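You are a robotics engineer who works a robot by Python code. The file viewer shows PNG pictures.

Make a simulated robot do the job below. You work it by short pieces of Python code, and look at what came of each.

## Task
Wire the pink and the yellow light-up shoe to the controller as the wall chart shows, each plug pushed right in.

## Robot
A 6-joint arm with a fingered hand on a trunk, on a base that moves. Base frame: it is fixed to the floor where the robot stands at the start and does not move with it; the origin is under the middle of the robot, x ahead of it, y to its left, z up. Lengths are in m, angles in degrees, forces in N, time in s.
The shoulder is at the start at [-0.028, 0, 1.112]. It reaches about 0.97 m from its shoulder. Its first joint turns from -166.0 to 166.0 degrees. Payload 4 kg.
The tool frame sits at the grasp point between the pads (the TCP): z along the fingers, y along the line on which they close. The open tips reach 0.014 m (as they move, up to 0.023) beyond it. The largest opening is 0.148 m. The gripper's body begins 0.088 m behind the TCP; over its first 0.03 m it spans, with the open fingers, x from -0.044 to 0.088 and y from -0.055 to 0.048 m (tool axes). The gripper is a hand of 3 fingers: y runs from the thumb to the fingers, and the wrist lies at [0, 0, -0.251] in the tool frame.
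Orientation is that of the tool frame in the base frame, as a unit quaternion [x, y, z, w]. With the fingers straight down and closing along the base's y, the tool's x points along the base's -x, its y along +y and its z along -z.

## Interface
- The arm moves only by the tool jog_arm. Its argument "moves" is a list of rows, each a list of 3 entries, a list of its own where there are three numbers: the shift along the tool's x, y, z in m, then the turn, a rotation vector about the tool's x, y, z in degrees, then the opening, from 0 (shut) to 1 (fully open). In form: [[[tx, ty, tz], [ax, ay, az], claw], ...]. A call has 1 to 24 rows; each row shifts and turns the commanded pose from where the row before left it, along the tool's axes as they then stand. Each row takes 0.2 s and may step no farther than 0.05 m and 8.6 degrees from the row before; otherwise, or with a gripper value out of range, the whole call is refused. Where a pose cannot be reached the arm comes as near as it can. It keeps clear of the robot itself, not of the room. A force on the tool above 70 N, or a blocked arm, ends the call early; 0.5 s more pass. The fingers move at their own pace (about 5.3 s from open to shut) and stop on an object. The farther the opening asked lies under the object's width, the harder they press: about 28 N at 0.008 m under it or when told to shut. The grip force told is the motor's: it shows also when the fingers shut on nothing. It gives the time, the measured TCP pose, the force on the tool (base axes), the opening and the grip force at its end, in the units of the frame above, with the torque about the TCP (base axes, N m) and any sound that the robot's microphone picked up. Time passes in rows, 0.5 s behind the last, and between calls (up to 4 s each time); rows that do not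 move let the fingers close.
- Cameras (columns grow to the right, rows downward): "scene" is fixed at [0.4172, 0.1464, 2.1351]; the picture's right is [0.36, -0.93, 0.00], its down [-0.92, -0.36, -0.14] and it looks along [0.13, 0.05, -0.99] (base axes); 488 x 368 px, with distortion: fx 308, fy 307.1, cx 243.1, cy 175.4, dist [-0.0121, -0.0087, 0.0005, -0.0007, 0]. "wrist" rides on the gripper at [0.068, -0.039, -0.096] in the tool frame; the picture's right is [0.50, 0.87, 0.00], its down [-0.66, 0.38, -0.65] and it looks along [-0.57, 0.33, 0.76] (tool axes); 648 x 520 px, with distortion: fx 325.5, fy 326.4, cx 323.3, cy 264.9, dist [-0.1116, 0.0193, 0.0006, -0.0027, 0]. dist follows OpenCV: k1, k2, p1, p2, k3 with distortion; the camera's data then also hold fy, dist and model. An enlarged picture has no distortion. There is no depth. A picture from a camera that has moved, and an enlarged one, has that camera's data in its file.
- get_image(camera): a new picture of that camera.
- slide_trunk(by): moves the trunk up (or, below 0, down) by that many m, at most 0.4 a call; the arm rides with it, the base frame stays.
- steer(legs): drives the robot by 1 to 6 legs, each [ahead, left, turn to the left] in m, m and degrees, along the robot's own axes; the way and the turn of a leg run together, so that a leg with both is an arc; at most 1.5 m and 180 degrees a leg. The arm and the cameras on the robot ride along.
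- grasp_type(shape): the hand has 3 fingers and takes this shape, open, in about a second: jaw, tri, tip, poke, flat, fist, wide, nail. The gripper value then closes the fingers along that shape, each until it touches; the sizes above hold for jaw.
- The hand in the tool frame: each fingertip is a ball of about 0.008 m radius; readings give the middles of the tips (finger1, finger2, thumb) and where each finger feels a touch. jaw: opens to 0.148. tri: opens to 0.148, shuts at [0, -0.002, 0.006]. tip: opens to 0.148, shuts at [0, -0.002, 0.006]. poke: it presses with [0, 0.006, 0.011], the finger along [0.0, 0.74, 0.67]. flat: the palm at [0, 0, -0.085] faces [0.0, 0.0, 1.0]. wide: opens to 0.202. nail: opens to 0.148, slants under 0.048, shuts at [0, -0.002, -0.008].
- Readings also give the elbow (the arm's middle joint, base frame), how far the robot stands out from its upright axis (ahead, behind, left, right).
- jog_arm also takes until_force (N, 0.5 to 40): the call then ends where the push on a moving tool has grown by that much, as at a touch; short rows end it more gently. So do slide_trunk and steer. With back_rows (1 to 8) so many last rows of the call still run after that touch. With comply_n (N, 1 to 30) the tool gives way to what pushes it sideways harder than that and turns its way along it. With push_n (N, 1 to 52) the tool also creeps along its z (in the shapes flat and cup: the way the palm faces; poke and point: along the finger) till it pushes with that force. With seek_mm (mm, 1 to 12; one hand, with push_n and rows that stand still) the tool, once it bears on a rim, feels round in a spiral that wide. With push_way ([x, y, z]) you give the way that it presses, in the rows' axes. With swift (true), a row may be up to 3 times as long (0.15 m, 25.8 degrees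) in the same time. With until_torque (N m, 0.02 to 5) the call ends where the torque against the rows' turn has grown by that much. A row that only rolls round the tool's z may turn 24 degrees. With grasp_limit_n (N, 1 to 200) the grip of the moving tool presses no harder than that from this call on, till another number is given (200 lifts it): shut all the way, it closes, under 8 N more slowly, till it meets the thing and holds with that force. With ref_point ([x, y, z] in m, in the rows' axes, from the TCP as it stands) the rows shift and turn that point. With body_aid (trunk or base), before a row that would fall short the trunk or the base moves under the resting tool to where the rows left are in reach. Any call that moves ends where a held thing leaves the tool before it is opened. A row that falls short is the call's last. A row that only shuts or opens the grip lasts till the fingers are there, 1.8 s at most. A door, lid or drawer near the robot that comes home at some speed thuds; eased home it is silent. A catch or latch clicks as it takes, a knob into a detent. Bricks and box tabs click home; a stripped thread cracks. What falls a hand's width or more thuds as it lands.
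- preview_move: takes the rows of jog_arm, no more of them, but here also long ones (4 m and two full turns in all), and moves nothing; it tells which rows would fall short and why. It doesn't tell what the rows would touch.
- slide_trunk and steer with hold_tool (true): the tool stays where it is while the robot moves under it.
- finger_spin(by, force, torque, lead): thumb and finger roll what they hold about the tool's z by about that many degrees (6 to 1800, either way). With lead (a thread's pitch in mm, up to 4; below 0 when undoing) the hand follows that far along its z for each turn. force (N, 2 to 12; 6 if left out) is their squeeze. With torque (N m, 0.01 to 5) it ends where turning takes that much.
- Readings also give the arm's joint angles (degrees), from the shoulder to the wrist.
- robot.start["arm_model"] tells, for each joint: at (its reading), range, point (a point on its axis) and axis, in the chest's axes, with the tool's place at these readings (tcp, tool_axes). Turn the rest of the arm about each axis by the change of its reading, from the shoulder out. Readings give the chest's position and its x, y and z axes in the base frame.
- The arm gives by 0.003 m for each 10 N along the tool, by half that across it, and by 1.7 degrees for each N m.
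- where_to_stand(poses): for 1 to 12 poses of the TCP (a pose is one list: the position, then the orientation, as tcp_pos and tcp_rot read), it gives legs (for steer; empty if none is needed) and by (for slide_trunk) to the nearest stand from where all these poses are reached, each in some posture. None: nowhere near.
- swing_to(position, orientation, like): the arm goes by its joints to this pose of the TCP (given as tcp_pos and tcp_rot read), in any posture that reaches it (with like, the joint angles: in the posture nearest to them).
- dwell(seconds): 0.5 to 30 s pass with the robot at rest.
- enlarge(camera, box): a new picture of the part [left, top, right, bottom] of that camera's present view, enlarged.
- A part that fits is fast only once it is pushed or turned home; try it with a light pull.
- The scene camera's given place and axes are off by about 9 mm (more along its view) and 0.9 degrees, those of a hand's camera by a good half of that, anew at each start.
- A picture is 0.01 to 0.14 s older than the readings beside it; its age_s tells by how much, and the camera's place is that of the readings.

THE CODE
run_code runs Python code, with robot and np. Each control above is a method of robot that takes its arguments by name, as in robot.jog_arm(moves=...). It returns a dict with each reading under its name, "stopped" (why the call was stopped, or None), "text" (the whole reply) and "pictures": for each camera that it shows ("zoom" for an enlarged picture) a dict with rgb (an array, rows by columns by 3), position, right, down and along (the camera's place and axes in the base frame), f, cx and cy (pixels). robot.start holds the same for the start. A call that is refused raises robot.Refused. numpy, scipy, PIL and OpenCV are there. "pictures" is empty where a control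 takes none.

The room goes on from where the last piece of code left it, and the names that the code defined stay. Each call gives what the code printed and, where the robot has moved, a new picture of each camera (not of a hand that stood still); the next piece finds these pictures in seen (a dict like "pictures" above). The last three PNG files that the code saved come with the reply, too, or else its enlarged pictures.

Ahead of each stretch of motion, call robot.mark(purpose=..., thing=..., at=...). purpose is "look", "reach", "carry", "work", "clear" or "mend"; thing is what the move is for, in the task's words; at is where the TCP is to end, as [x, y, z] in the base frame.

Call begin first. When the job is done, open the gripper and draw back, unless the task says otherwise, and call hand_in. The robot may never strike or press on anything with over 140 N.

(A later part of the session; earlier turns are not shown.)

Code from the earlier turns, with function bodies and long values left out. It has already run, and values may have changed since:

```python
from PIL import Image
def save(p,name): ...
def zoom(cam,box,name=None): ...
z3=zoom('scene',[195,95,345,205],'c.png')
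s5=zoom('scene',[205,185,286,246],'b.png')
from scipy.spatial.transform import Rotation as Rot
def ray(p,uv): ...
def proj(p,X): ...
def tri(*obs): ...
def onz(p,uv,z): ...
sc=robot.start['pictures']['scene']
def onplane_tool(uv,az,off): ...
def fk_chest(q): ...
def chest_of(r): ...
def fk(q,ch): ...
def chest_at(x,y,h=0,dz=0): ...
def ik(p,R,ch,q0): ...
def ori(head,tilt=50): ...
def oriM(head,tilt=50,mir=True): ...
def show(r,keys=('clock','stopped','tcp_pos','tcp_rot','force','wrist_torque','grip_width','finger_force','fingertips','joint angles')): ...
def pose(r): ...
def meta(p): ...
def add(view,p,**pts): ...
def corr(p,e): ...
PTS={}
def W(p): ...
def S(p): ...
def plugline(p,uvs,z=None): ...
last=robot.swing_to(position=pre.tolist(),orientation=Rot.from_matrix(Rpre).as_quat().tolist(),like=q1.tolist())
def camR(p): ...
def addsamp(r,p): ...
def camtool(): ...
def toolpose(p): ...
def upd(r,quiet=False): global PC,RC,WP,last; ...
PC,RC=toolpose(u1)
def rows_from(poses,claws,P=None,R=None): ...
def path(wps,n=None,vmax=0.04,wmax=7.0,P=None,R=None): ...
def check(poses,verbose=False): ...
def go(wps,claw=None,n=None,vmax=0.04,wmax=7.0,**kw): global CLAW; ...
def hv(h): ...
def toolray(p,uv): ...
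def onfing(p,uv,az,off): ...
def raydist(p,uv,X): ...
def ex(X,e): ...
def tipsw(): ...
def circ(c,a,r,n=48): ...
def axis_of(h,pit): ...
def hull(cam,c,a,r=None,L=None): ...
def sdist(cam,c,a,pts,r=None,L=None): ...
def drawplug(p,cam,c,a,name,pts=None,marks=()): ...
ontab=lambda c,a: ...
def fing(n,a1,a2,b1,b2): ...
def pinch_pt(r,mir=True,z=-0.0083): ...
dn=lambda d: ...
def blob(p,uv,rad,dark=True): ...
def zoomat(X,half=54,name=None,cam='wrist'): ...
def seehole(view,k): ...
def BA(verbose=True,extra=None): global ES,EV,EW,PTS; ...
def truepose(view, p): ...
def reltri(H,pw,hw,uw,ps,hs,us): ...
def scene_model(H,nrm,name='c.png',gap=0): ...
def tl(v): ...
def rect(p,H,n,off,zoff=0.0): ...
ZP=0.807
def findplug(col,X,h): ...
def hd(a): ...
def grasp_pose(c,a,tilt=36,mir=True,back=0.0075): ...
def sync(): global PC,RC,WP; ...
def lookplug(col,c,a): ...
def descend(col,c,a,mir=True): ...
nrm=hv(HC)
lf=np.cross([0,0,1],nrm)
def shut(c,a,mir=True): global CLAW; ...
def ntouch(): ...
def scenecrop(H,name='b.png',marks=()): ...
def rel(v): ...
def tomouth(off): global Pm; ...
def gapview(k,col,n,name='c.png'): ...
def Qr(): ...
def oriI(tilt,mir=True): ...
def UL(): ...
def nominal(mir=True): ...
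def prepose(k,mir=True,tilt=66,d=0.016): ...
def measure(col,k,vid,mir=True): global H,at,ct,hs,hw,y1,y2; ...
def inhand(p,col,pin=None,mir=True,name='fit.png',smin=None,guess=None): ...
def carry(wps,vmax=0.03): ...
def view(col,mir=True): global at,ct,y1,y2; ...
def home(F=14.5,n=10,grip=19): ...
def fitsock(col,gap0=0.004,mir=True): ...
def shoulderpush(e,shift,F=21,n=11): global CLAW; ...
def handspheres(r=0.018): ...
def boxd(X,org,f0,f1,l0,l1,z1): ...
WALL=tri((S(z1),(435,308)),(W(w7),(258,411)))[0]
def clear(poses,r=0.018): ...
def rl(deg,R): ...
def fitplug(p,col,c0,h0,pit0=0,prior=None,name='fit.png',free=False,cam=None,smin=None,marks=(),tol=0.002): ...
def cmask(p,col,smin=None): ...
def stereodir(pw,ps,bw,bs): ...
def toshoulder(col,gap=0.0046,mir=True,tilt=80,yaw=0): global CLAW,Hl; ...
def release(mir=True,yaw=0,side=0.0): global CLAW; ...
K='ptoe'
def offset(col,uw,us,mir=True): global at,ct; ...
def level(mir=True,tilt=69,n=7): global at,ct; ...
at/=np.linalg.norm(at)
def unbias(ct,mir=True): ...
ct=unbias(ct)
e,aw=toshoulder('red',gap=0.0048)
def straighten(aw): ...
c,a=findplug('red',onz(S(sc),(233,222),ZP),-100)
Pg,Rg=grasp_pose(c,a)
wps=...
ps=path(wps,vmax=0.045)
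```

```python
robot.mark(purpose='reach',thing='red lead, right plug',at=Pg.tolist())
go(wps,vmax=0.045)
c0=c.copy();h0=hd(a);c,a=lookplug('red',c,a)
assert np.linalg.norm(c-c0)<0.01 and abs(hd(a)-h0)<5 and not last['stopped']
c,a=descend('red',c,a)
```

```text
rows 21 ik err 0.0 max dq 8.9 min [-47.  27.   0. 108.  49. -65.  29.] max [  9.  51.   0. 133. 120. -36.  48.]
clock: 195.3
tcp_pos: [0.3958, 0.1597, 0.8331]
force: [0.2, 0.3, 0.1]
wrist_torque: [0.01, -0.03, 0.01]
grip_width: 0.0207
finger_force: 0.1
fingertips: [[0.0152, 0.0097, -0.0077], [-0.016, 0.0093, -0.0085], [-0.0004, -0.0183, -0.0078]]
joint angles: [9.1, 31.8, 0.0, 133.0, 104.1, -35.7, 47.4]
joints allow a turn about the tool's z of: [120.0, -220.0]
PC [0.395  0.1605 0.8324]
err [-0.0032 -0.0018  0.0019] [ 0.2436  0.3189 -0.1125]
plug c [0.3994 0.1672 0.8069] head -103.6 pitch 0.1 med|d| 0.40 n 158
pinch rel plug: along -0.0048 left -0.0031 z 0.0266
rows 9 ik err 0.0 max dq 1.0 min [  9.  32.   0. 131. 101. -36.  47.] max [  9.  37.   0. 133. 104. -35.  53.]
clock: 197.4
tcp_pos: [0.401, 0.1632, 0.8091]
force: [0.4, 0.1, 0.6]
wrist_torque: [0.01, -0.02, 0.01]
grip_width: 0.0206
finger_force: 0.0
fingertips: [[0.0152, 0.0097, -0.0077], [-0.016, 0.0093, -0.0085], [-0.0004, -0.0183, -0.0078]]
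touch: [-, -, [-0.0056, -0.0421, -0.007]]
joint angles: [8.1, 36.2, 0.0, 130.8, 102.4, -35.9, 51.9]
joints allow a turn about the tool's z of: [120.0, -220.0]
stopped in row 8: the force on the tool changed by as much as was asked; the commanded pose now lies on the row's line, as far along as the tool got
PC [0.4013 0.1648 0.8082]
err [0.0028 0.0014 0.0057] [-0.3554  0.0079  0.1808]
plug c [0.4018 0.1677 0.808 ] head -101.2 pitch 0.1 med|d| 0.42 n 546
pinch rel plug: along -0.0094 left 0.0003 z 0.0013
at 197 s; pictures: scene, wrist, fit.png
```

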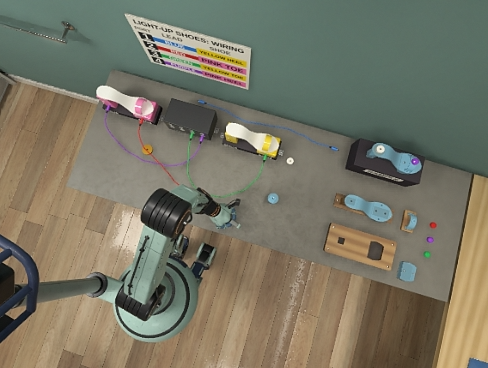

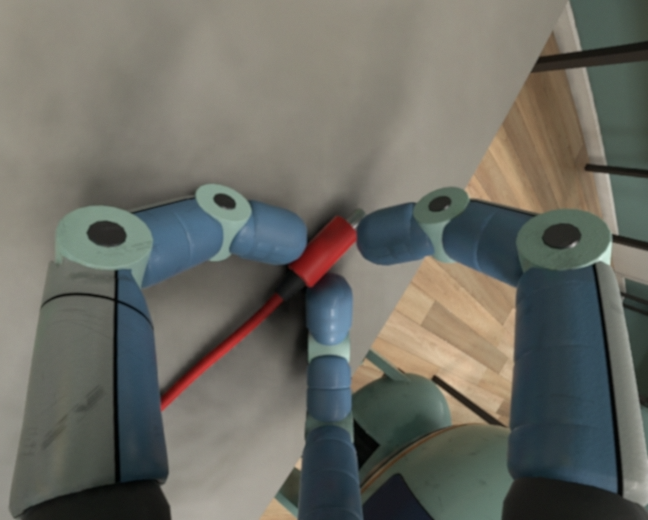

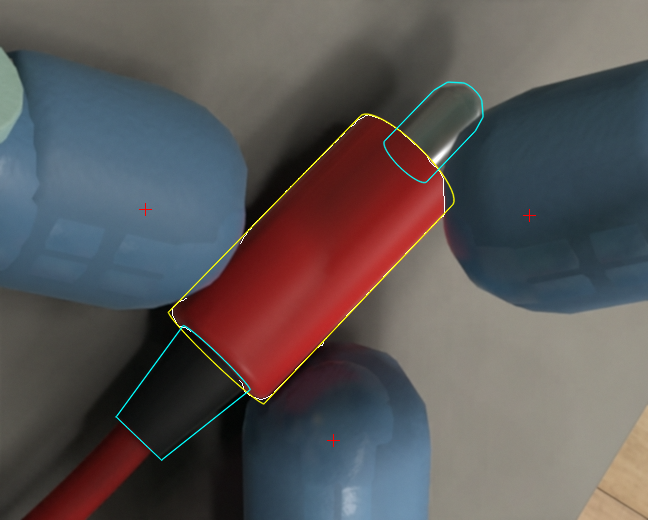

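```python
ROLL=-32.0;K='port2';Pi,Ri=prepose(K)
wps=[([0.415,0.21,0.895],oriM(-95,42)),([0.51,0.37,0.95],rl(-10,oriM(-55,52))),([0.615,0.49,0.905],rl(-26,oriM(-8,63))),(Pi+[-0.014,-0.001,0.012],Ri),(Pi,Ri)]
ps=path(wps,vmax=0.03,P=PC+[0,0,0.017]);ok=check(ps);o=clear(ps,0.013)
assert ok
shut(c,a)
assert ntouch()==3 and last['grip_width']>0.005
robot.mark(purpose='carry',thing='red lead, right plug to port 2',at=Pi.tolist())
carry(wps);measure('red',K,'w11')
```

```text
rows 22 ik err 0.0 max dq 7.6 min [-36.  22.   0. 119.  38. -72.  20.] max [  7.  50.   0. 136. 111. -37.  48.]
{'table': (0.007, 21), 'ctrl': (0.02, 21)}
clock: 198.9
tcp_pos: [0.3994, 0.1615, 0.808]
force: [0.6, 0.9, 1.7]
mean force: [-0.16, 0.23, 1.08]
wrist_torque: [0.0, 0.02, -0.04]
grip_width: 0.0082
finger_force: 5.1
fingertips: [[0.0062, 0.0031, -0.0106], [-0.0106, 0.009, -0.0065], [-0.0001, -0.0136, -0.0076]]
touch: [[0.0015, 0.001, -0.003], [-0.009, 0.0021, -0.0011], [-0.0049, -0.009, -0.0007]]
joint angles: [8.3, 36.4, 0.0, 130.9, 101.9, -35.9, 52.1]
joints allow a turn about the tool's z of: [120.0, -220.0]
PC [0.4001 0.1618 0.8084]
rows 25 ik err 0.0 max dq 7.6 min [-36.  22.   0. 119.  38. -72.  20.] max [  9.  50.   0. 136. 111. -36.  51.]
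clock: 204.9
tcp_pos: [0.6666, 0.5087, 0.8532]
force: [-0.3, -0.4, 0.1]
wrist_torque: [-0.02, 0.0, -0.04]
grip_width: 0.0084
finger_force: 4.7
fingertips: [[0.0072, 0.0035, -0.0075], [-0.0107, 0.0074, -0.0075], [0.0003, -0.0139, -0.0083]]
touch: [[0.0032, 0.0019, -0.0019], [-0.0094, 0.0009, -0.0007], [-0.0044, -0.0092, -0.0011]]
joint angles: [-26.5, 50.1, 0.0, 118.4, 37.9, -69.1, 20.2]
joints allow a turn about the tool's z of: [150.0, -190.0]
PC [0.6666 0.5088 0.8531]
err [ 0.0012 -0.0002  0.0012]
plug c [0.6651 0.5085 0.8517] head 10.6 pitch 6.0 med|d| 2.06 n 212
in hand: top -0.0018 left 0.0006 z -0.0009 | rel tilt 57.7 yaw 2.7
wrist hole pred [367.8 170.2] seen [361.6 160.6] dia 6.0 pin [322.9 234.5]
scene hole [390.3 226.7] pin pred [364.5 340.3] | fwd 0.0126 left 0.0006 up 0.0020
at 205 s; pictures: scene, wrist, a.png, fit.png, b.png
```

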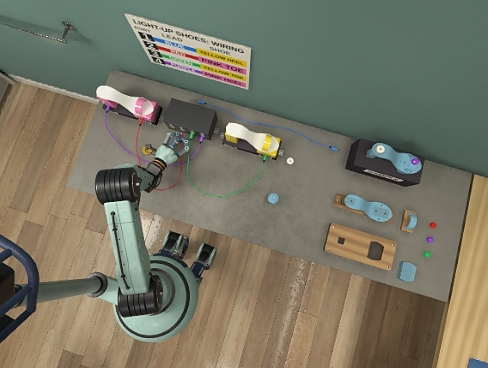

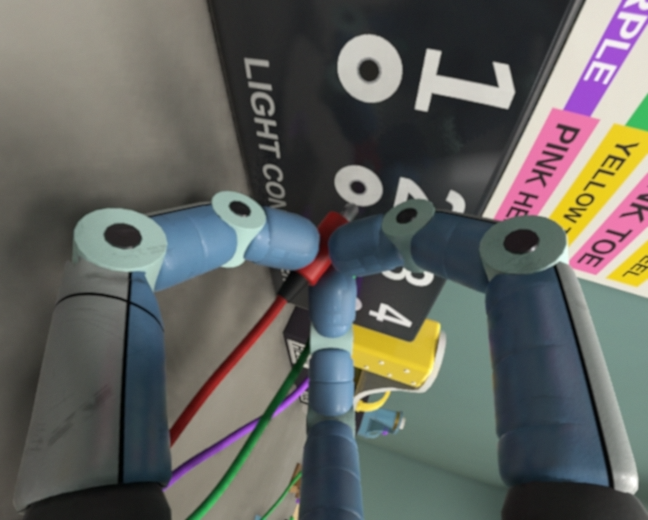

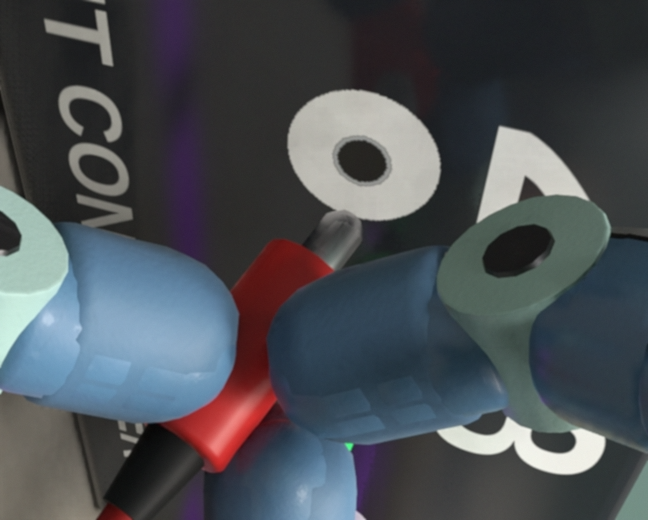

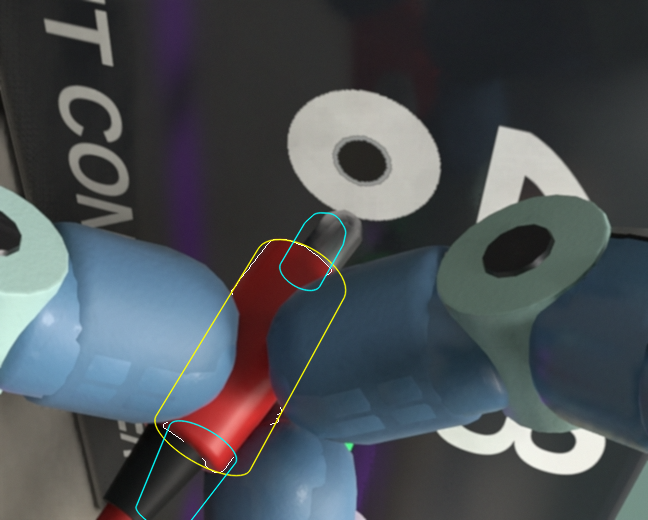

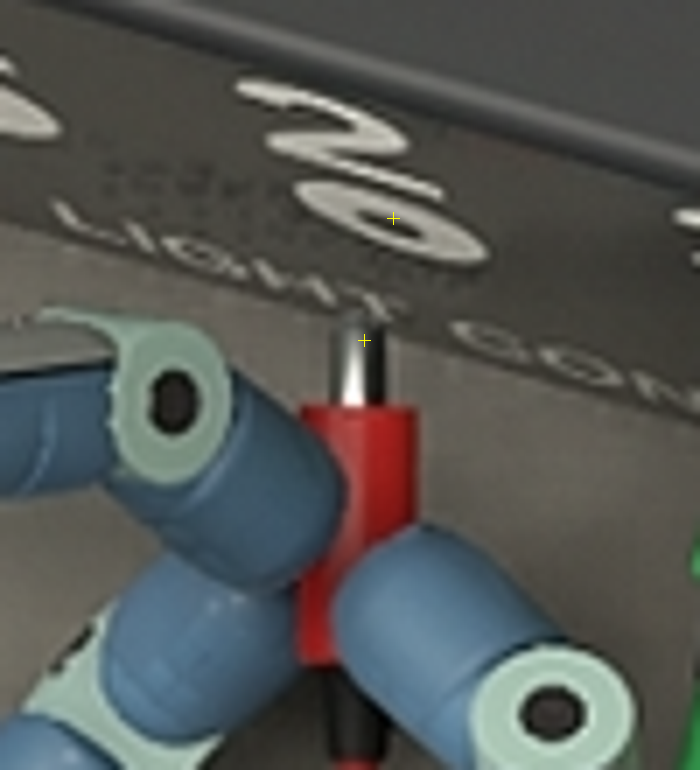

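```python
d=stereodir((339,232),(358,338),(125,513),(357,762))
off=offset('red',(339,232),(358,338))
robot.mark(purpose='work',thing='red plug into port 2',at=(PC+off+0.002*nrm+UL()[0]*0.010).tolist())
tomouth(off);view('red')
```

```text
len 0.0431 nose up 21.4 left 3.8 [0.0004, 0.0004] [0.0002, 0.0002]
plug c [0.6648 0.5084 0.8516] head 18.6 pitch 11.6 med|d| 1.86 n 212
in hand: top -0.0020 left 0.0006 z -0.0011 | rel tilt 48.6 yaw 6.3
wrist only fwd 0.0142 left -0.0011 up -0.0009
stereo [0.0002, 0.0002] fwd 0.0124 left 0.0009 up -0.0010
rows 9 ik err 0.0 max dq 0.4 min [-27.  50.   0. 116.  38. -69.  19.] max [-26.  51.   0. 118.  38. -67.  20.]
clock: 207.1
tcp_pos: [0.6791, 0.5087, 0.8524]
force: [-0.4, -0.5, -0.3]
wrist_torque: [0.01, 0.02, -0.02]
grip_width: 0.0089
finger_force: 5.6
fingertips: [[0.0059, 0.0047, -0.0119], [-0.0117, 0.0077, -0.0078], [-0.0002, -0.0132, -0.0082]]
touch: [[0.001, -0.0002, -0.0031], [-0.0101, 0.0011, -0.0021], [-0.0052, -0.0091, -0.0019]]
joint angles: [-26.0, 50.7, 0.0, 116.1, 37.8, -67.6, 19.1]
joints allow a turn about the tool's z of: [150.0, -190.0]
stopped in row 9: the force on the tool changed by as much as was asked; the commanded pose now lies on the row's line, as far along as the tool got
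PC [0.6796 0.5095 0.8524]
err [-0.0027 -0.0009  0.0002] [-0.1839  0.0138 -0.0859]
depth of pin centre 0.0002023244567169705
plug c [0.6775 0.5083 0.8498] head 17.7 pitch 14.2 med|d| 0.53 n 232
in hand: top -0.0034 left 0.0005 z -0.0009 | rel tilt 46.8 yaw 4.1
body front to face 0.0076 | nose up 19.3 nose left 3.7
at 207 s; pictures: scene, wrist, b.png, fit.png
```

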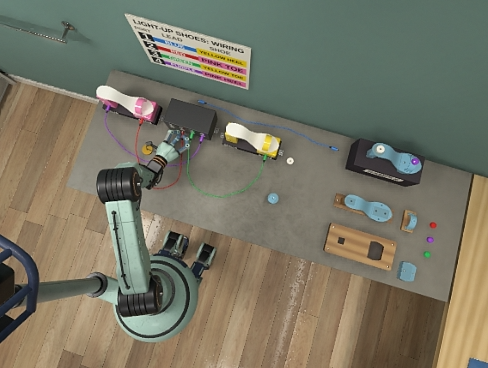

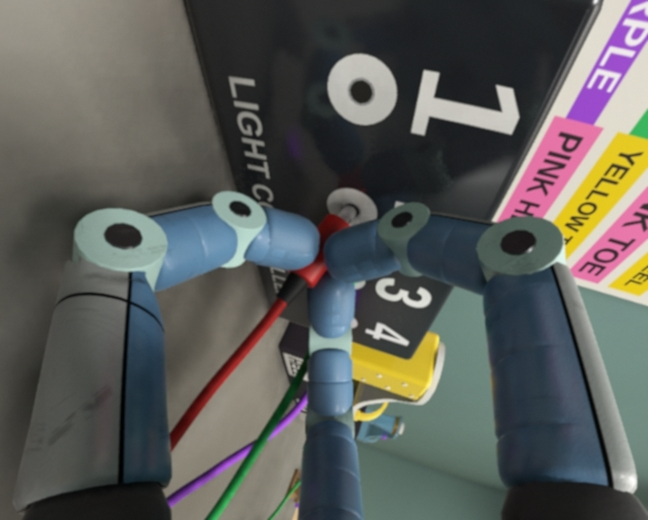

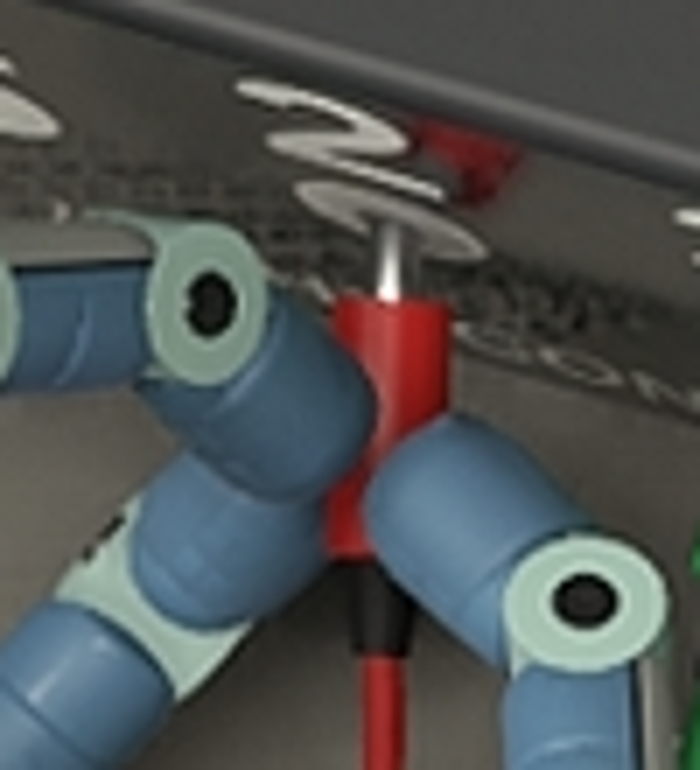

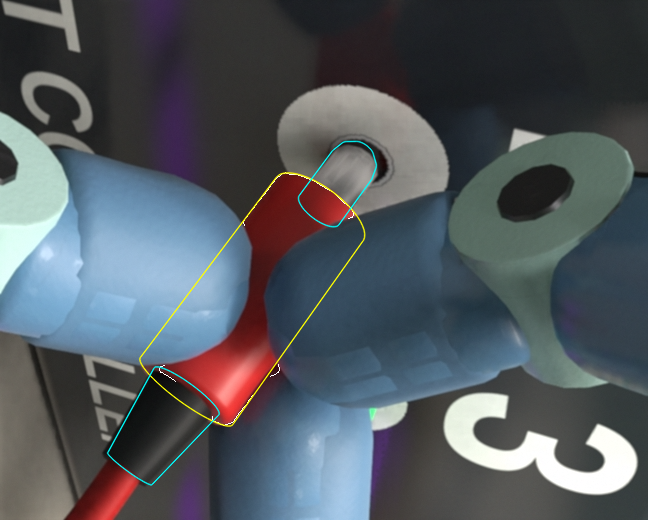

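```python
level();view('red')
assert np.degrees(np.arccos(RC@at@nrm))<6 and ntouch()>=2
home(F=8,n=6,grip=11);view('red');_=gapview(K,'red',nrm)
```

```text
shift fwd 0.0000 left 0.0054 up 0.0068
rows 7 ik err 0.0 max dq 0.6 min [-26.  51.   0. 116.  37. -71.  19.] max [-26.  51.   0. 117.  38. -68.  20.]
clock: 209.0
tcp_pos: [0.68, 0.5153, 0.8592]
force: [-4.1, -1.3, -2.5]
wrist_torque: [0.02, 0.01, 0.02]
grip_width: 0.0089
finger_force: 7.0
fingertips: [[0.0035, 0.0027, -0.0121], [-0.0117, 0.0077, -0.0078], [-0.0002, -0.0132, -0.0082]]
touch: [[-0.0009, 0.0004, -0.0048], [-0.0095, 0.0015, -0.0029], [-0.0052, -0.0094, -0.0014]]
joint angles: [-26.2, 51.3, 0.0, 116.2, 36.5, -70.8, 20.4]
joints allow a turn about the tool's z of: [150.0, -190.0]
PC [0.6815 0.514  0.859 ]
plug c [0.6775 0.5121 0.8552] head 6.2 pitch -0.0 med|d| 0.46 n 246
in hand: top -0.0053 left 0.0005 z -0.0023 | rel tilt 67.9 yaw 3.0
body front to face 0.0065 | nose up 1.2 nose left 1.9
clock: 210.6
tcp_pos: [0.6828, 0.5143, 0.8588]
force: [-7.1, -1.1, -1.6]
mean force: [-5.8, -1.31, -1.76]
wrist_torque: [0.01, 0.08, 0.01]
grip_width: 0.0085
finger_force: 10.8
fingertips: [[0.0039, 0.0026, -0.0114], [-0.0117, 0.0077, -0.0078], [-0.0001, -0.014, -0.0088]]
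touch: [[-0.002, -0.0008, -0.0044], [-0.0107, 0.0004, -0.0017], [-0.0049, -0.0088, -0.0014]]
joint angles: [-26.2, 51.4, 0.0, 115.7, 36.6, -70.5, 20.1]
joints allow a turn about the tool's z of: [150.0, -190.0]
PC [0.6825 0.5145 0.8587]
moved fwd 0.0011 left 0.0004 up -0.0003
plug c [0.6779 0.5129 0.855 ] head 5.1 pitch 1.4 med|d| 0.62 n 248
in hand: top -0.0053 left 0.0008 z -0.0030 | rel tilt 67.2 yaw 1.5
body front to face 0.0061 | nose up 1.8 nose left 0.2
port2 front edge -0.4  rear edge -32.0  boot end -33.1 mm
at 211 s; pictures: scene, wrist, b.png, fit.png, c.png
```

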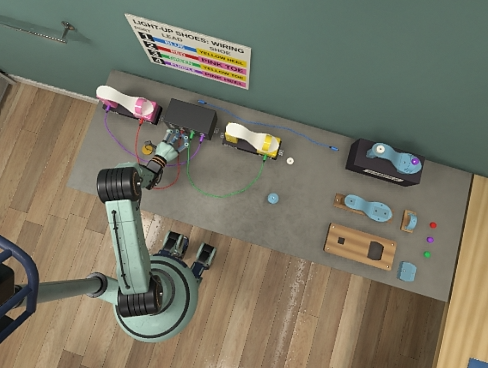

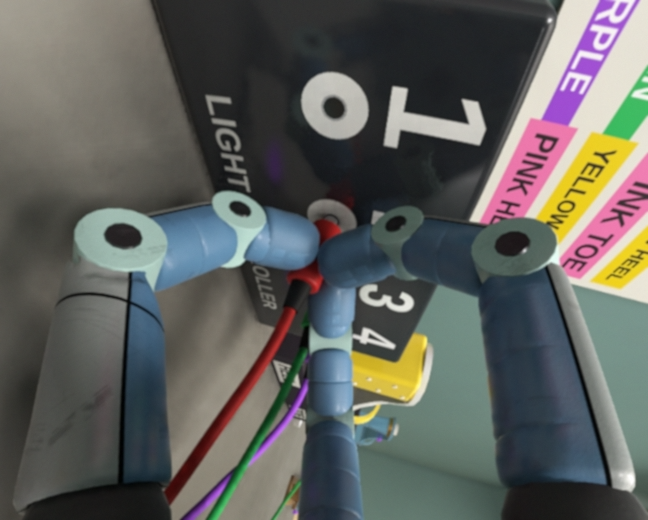

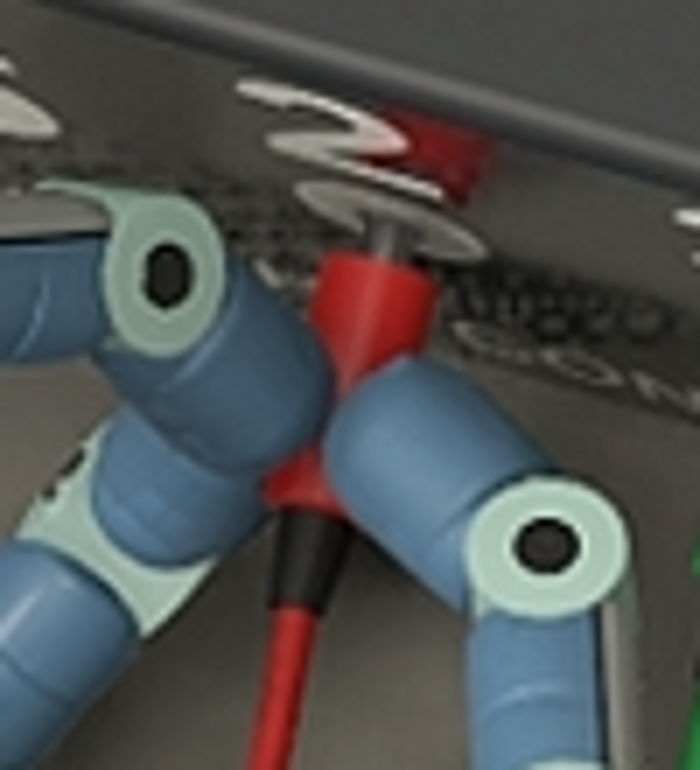

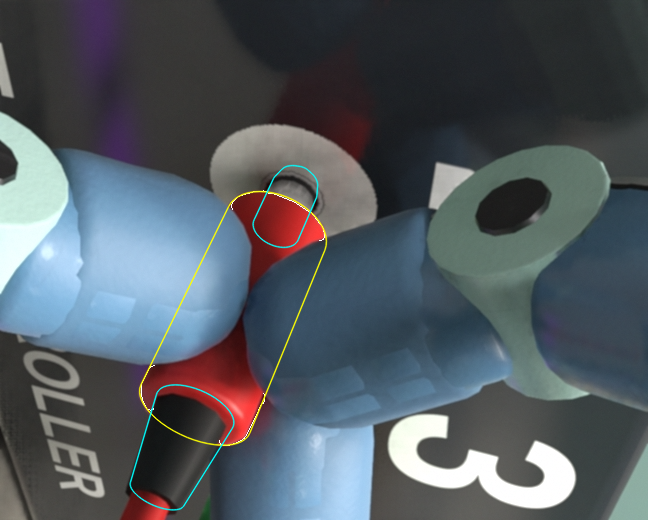

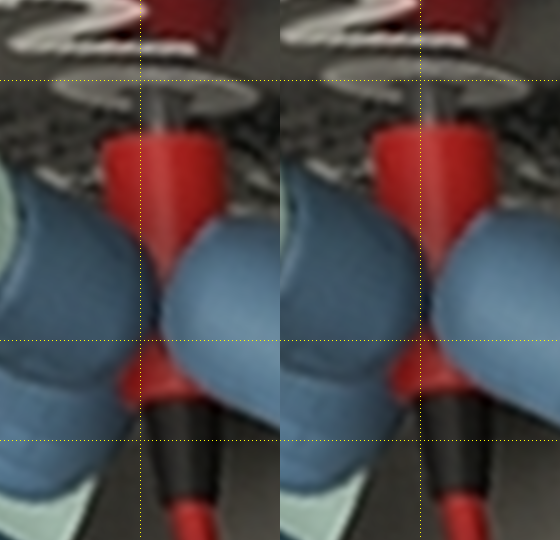

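```python
ROLL=-23.0
e,aw=toshoulder('red',gap=0.0052,tilt=78);_=gapview(K,'red',nrm)
```

```text
rows 6 ik err 0.0 max dq 4.2 min [-26.  52.   0. 116.  25. -83.  21.] max [-23.  55.   0. 121.  36. -71.  35.]
{'table': (0.005, 5), 'ctrl': (0.005, 0)}
clock: 212.6
tcp_pos: [0.6622, 0.5114, 0.8538]
force: [0.6, 0.0, 0.2]
wrist_torque: [0.0, 0.03, 0.01]
grip_width: 0.0168
finger_force: 0.1
fingertips: [[0.0141, 0.0092, -0.0086], [-0.0136, 0.0088, -0.008], [-0.0003, -0.0173, -0.0082]]
joint angles: [-23.1, 55.0, 0.0, 120.7, 24.2, -83.1, 34.8]
joints allow a turn about the tool's z of: [130.0, -200.0]
PC [0.6615 0.5113 0.8536]
err fwd -0.0008 left -0.0009 up -0.0013
plug c [0.6752 0.5143 0.854 ] head 4.2 pitch 2.2 med|d| 0.64 n 447
to go fwd -0.0014 left 0.0020 up -0.0002
port2 front edge -0.4  rear edge -31.8  boot end -39.5 mm
at 213 s; pictures: scene, wrist, a.png, fit.png, c.png
```

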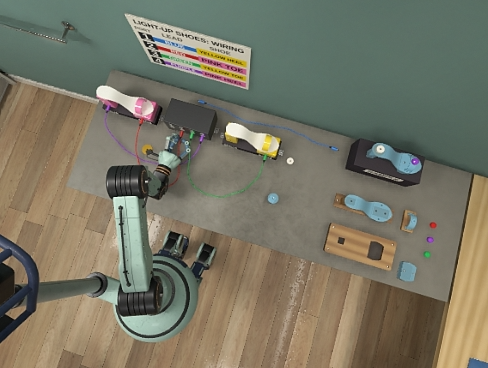

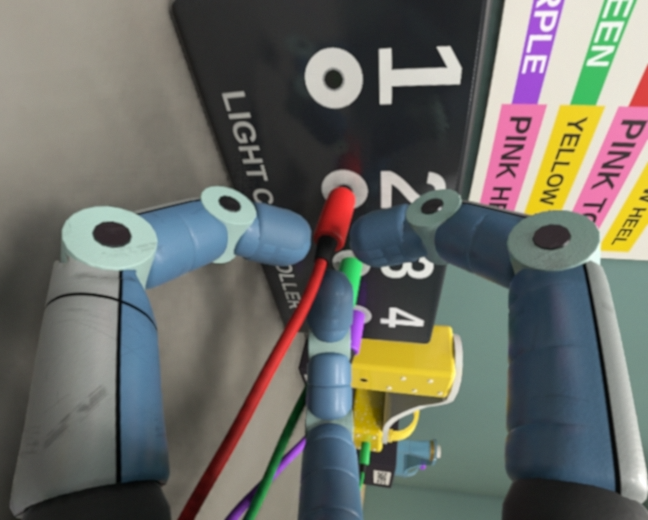

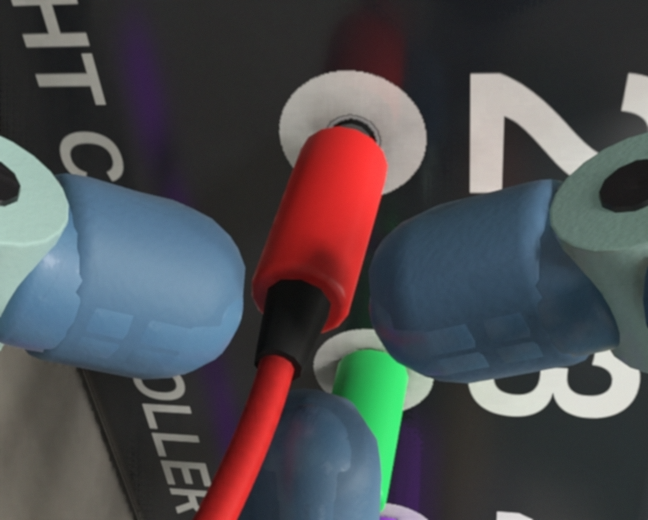

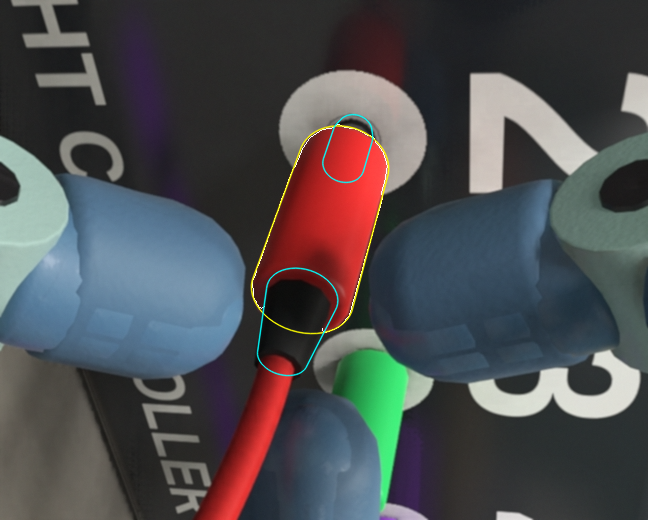

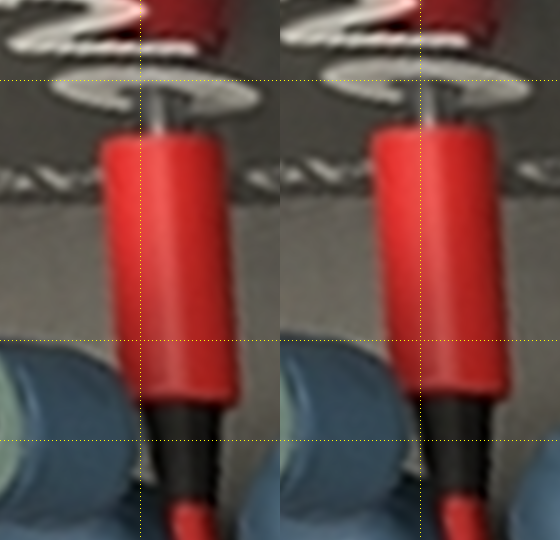

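```python
shoulderpush(-lf*0.0008,lf*0.0008+[0,0,0.0017])
y1=zoom('wrist',[255,150,425,300],'a.png');_=gapview(K,'red',nrm)
```

```text
[[0.0048, 0.003, -0.0079], [-0.0089, 0.0053, -0.0072], [0.0, -0.0091, -0.0071]] [[0.0001, 0.0011, -0.0013], [-0.0044, 0.0004, -0.0024], [-0.003, -0.0035, -0.0005]] 0.0 None
clock: 216.9
tcp_pos: [0.6661, 0.5112, 0.8566]
force: [-20.9, -0.9, 1.1]
mean force: [-16.46, -0.58, -0.04]
wrist_torque: [-0.02, 0.05, -0.08]
grip_width: 0.0
finger_force: 14.6
fingertips: [[0.0054, 0.003, -0.0085], [-0.0089, 0.0053, -0.0072], [0.0008, -0.0094, -0.0084]]
touch: [[-0.0001, -0.0004, -0.0028], [-0.0054, 0.0013, -0.0001], [-0.0034, -0.0042, -0.0007]]
joint angles: [-22.9, 54.7, 0.0, 119.9, 24.2, -81.7, 34.2]
joints allow a turn about the tool's z of: [130.0, -200.0]
heard: snap
PC [0.6646 0.5112 0.8562]
moved fwd 0.0056 left -0.0007 up 0.0007
port2 front edge 0.0  rear edge -26.3  boot end -43.0 mm
at 217 s; pictures: scene, wrist, a.png, c.png
```

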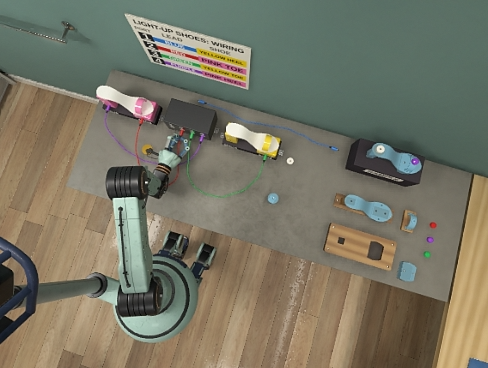

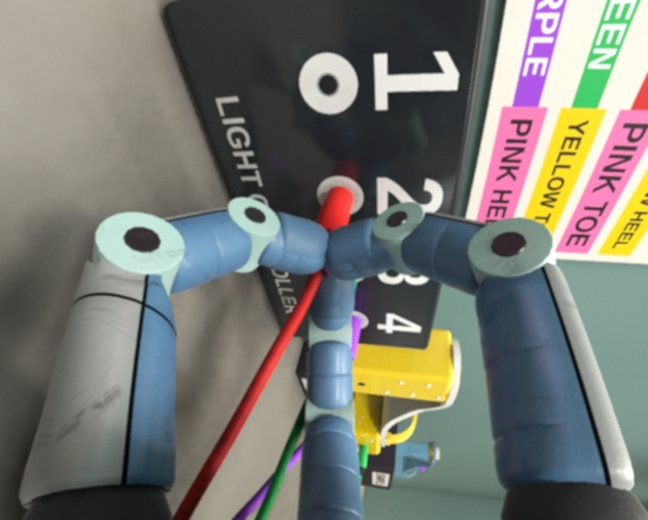

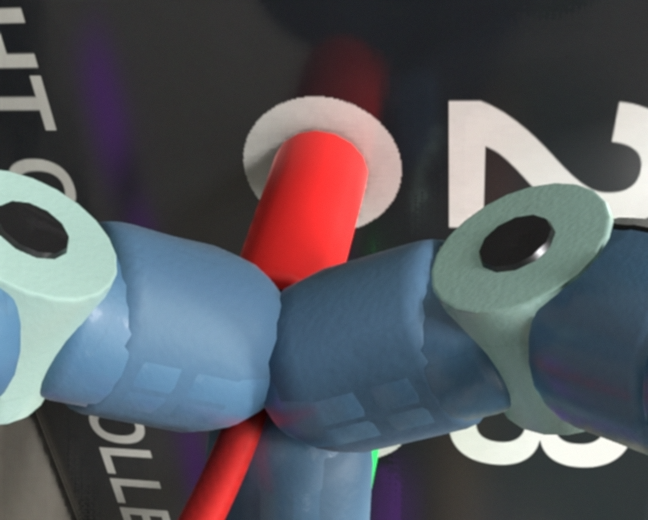

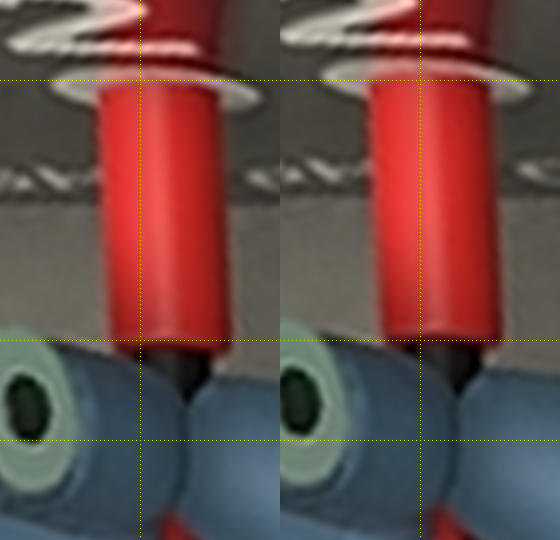

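```python
robot.mark(purpose='clear',thing='red plug in port 2',at=(PC-nrm*0.018+[0,0,0.016]).tolist())
release()
Image.fromarray(np.hstack([gapview(k,'',nrm,None)[:,:280] for k in('port2','port3','port4')])).save('c.png')
cL,aL=findplug('blue',[0.845,0.505,ZP],95)
c,a=findplug('blue',[0.862,-0.125,ZP],-85)
p=zoom('scene',[270,105,390,195],'a.png')
print('to chart plane',(WALL-c)@nrm,(WALL-cL)@nrm)
for uv in [(10,4),(250,72),(487,139)]: X=onz(S(z3),uv,0.801);print(X,(X-WALL)@nrm)
```

```text
{'table': (0.007, 0), 'ctrl': (0.027, 0)}
clock: 218.8
tcp_pos: [0.6478, 0.5116, 0.8713]
force: [0.2, 0.4, -0.6]
wrist_torque: [-0.02, -0.01, -0.02]
grip_width: 0.0212
finger_force: 0.0
fingertips: [[0.0164, 0.0088, -0.0072], [-0.0155, 0.0099, -0.0084], [-0.0005, -0.018, -0.0079]]
joint angles: [-23.8, 48.3, 0.0, 125.6, 25.2, -75.8, 43.0]
joints allow a turn about the tool's z of: [130.0, -210.0]
PC [0.6491 0.511  0.8722]
port2 front edge 0.0  rear edge -26.3  boot end -36.7 mm
port3 front edge 0.1  rear edge -26.3  boot end -36.3 mm
port4 front edge 0.0  rear edge -26.2  boot end -36.3 mm
plug c [0.8611 0.4947 0.807 ] head 90.3 pitch 0.0 med|d| 0.68 n 80
plug c [ 0.8641 -0.1395  0.807 ] head -90.0 pitch 0.1 med|d| 0.77 n 87
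to chart plane 0.09273694013016447 0.05142494106918157
[0.8922 0.5263 0.801 ] -0.018239660829908848
[0.9168 0.1734 0.801 ] -0.018322304312515247
[ 0.9408 -0.1688  0.801 ] -0.018192559823495033
at 219 s; pictures: scene, wrist, c.png, b.png, a.png
```

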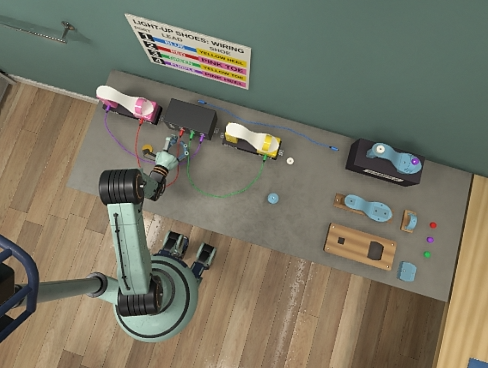

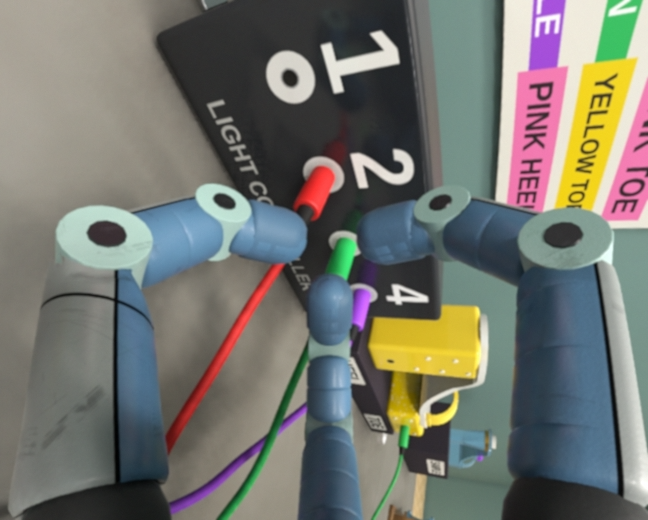

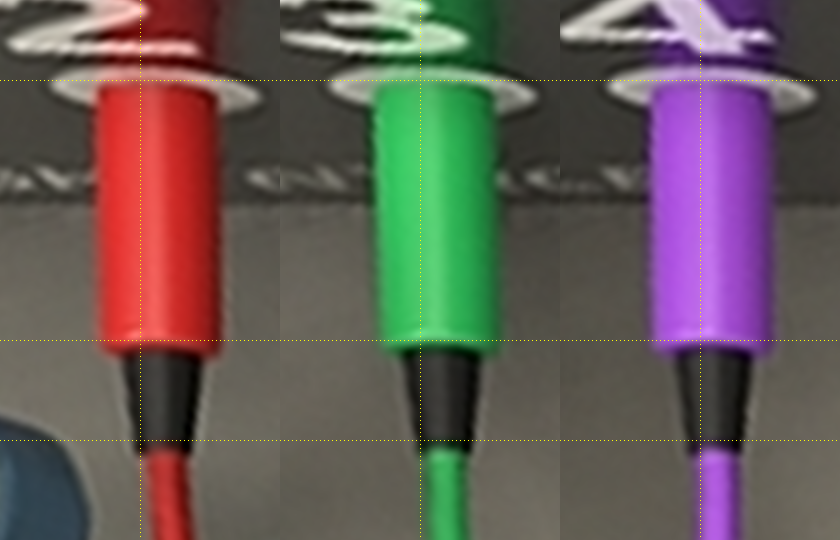

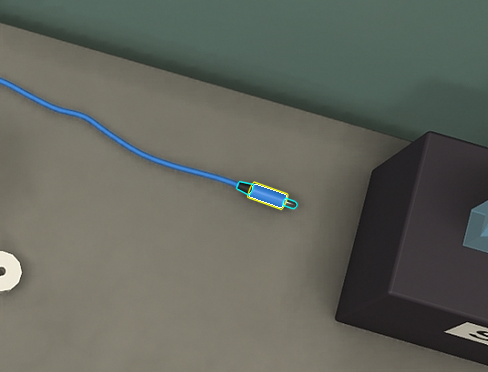

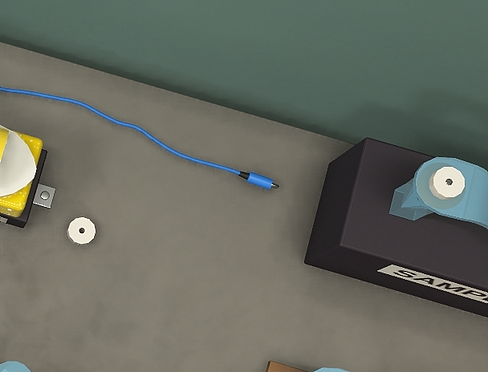

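```python
a=hv(-87.0)
def rollg(R,h,deg): return Rot.from_rotvec(hv(h)*np.radians(deg)).as_matrix()@R
def grasp_pose(c,a,tilt=36,mir=True,back=0.0075,roll=0):
    Rg=rollg(oriM(hd(a),tilt,mir),hd(a),roll);G=c-back*hv(hd(a));G[2]=0.8105
    return G-Rg@pinch_pt(0.016,mir),Rg
Pg,Rg=grasp_pose(c,a,roll=1.5);print('cam',Pg+Rg@camtool()[0])
chn=(np.array(last['chest position'])+[0.096,-0.27,0],chest_of(last)[1])
for nm,(p_,R_) in dict(g=(Pg,Rg),p1=prepose('port1'),yh=prepose('yheel')).items(): print(nm,ik(p_,R_,chn,[0,60,0,60,120 if nm=='g' else 50,-50,0]))
e0=onz(S(s5),(10,272),0.801);print('table front',e0,e0-lf*(e0[1]-0.088)/lf[1])
robot.mark(purpose='reach',thing='blue lead, right plug',at=Pg.tolist())
wps=[(PC+[-0.010,0,0.045],rl(-8,oriM(2,66))),([0.66,0.38,1.02],oriM(-40,54)),([0.69,0.25,1.03],oriM(-75,44))]
clear(path(wps,vmax=0.045));go(wps,vmax=0.045)
upd(robot.steer(legs=[[0.097,-0.27,0]]));print(last['robot x, y, heading'],last['chest position'],last['chest axes'])
print(ik(Pg,Rg,chest_of(last),[0,60,0,60,120,-50,0]))
```

```text
cam [ 0.928  -0.115   0.9109]
g (array([  7.3864,  66.2201,   0.    ,  50.1378, 137.2011, -55.5182, -14.3702]), np.float64(4.372709818048116e-14))
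p1 (array([-60.6448,  61.492 ,   0.    ,  86.6689,  77.1692, -66.0731,   4.0243]), np.float64(1.564884209512344e-13))
yh (array([-36.8862,  49.0213,   0.    , 125.2968,  43.909 , -72.1266,  31.9458]), np.float64(3.017805105386221e-10))
table front [0.3308 0.2638 0.801 ] [0.3431 0.088  0.801 ]
{'table': (0.042, 0), 'ctrl': (0.041, 0)}
rows 15 ik err 0.0 max dq 10.4 min [-28.  21.   0.  88.  26. -74.  -8.] max [ -6.  46.   0. 129. 126. -47.  44.]
clock: 222.3
tcp_pos: [0.6909, 0.2492, 1.029]
force: [-0.2, -0.3, -0.4]
wrist_torque: [0.0, 0.01, -0.01]
grip_width: 0.0212
finger_force: 0.0
fingertips: [[0.0164, 0.0088, -0.0072], [-0.0155, 0.0099, -0.0084], [-0.0005, -0.018, -0.0079]]
joint angles: [-5.7, 30.2, 0.0, 87.3, 126.6, -59.7, -8.6]
joints allow a turn about the tool's z of: [180.0, -160.0]
PC [0.6916 0.2485 1.029 ]
err [ 0.0016 -0.0015 -0.001 ] [0.1432 0.0296 0.1401]
clock: 225.6
tcp_pos: [0.7893, -0.0275, 1.0299]
force: [0.1, 0.0, -0.9]
wrist_torque: [0.0, -0.01, -0.02]
grip_width: 0.0212
finger_force: 0.1
fingertips: [[0.0164, 0.0088, -0.0072], [-0.0155, 0.0099, -0.0084], [-0.0005, -0.018, -0.0079]]
joint angles: [-5.8, 30.2, 0.0, 87.3, 126.4, -59.6, -8.5]
PC [ 0.7899 -0.0271  1.0297]
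[0.2084, 0.0834, 0.3] [0.1521, 0.0793, 1.1152] [[0.9895, 0.0111, -0.1443], [-0.0112, 0.9999, 0.0003], [0.1443, 0.0014, 0.9895]]
(array([  7.0439,  65.3574,   0.    ,  51.7394, 136.8852, -55.3698, -13.2628]), np.float64(6.661584359531371e-15))
at 226 s; pictures: scene, wrist
```

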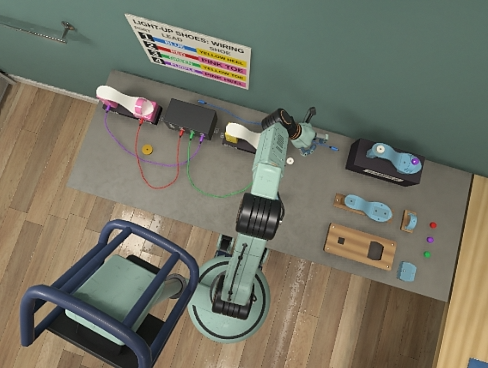

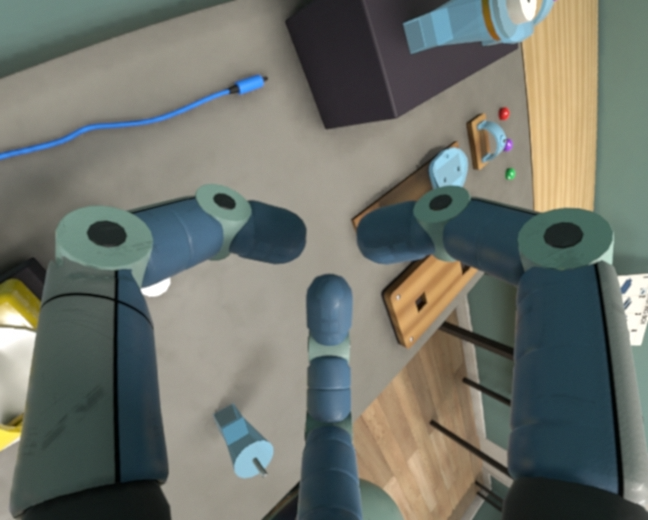

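```python
import inspect
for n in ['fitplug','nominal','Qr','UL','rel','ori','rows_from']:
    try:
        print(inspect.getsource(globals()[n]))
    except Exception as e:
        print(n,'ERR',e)
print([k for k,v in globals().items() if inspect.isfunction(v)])
ps_=robot.get_image(camera='scene')['pictures']['scene']
Image.fromarray(ps_['rgb']).resize((976,736),Image.LANCZOS).save('a.png')
sync();Image.fromarray(WP['rgb']).save('b.png')
```

```text
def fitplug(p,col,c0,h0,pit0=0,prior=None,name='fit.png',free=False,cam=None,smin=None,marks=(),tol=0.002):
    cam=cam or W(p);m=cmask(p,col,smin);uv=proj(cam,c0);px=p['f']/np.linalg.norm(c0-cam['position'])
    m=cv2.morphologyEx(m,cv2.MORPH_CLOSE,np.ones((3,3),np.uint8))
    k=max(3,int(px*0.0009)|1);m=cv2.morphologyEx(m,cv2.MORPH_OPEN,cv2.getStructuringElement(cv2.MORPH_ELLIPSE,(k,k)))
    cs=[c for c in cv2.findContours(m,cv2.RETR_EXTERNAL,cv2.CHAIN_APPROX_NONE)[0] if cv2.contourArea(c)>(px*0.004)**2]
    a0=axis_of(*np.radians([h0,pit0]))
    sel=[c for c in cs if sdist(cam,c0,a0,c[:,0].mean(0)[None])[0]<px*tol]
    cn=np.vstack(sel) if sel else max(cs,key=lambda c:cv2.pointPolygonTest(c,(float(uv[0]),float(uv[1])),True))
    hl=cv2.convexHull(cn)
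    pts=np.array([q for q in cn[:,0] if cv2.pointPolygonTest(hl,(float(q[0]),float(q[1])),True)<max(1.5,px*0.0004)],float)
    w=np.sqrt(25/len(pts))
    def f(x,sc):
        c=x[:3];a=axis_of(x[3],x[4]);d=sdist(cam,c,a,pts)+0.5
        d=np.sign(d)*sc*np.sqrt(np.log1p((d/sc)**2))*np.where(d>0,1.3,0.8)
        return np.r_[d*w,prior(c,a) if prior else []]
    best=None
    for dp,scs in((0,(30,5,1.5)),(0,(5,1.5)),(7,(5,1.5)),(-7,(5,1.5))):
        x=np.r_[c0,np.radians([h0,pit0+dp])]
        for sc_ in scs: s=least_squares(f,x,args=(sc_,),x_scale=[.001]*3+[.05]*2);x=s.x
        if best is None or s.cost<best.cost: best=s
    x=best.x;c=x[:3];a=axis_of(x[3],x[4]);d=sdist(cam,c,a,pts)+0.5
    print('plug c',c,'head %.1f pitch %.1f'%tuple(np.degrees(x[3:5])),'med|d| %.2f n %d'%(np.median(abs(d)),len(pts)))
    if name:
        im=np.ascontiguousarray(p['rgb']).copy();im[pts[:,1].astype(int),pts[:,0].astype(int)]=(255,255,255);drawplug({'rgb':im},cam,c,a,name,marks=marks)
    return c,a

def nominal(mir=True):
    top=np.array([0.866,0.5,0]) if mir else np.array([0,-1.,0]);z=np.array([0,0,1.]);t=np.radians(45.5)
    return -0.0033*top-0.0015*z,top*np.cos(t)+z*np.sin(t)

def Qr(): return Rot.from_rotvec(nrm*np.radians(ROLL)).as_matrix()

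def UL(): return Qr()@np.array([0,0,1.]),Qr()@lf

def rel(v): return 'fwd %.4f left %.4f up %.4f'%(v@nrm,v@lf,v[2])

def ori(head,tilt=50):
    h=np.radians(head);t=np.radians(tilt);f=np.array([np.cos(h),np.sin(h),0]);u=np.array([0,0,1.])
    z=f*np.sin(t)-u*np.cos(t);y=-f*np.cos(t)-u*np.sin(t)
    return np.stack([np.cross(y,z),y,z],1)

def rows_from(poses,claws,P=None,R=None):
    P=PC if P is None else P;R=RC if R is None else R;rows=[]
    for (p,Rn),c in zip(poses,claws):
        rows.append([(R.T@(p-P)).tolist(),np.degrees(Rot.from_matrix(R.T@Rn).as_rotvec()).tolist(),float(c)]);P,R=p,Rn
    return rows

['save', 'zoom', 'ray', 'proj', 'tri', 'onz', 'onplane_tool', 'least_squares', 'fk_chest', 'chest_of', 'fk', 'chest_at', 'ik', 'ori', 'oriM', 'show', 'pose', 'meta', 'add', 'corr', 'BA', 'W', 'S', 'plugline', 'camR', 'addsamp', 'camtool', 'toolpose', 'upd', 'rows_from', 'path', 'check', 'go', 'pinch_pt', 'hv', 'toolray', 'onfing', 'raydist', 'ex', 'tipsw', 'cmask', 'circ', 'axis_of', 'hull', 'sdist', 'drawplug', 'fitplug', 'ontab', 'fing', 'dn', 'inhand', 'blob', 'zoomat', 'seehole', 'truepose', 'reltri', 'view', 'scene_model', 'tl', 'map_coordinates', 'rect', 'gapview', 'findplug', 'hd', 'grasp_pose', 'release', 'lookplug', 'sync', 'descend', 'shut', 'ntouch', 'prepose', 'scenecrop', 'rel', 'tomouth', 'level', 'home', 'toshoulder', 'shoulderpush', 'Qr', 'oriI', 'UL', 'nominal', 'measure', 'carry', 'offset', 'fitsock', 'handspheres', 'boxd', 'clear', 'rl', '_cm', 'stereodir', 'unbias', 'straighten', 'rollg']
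at 226 s; pictures: a.png, b.png
```

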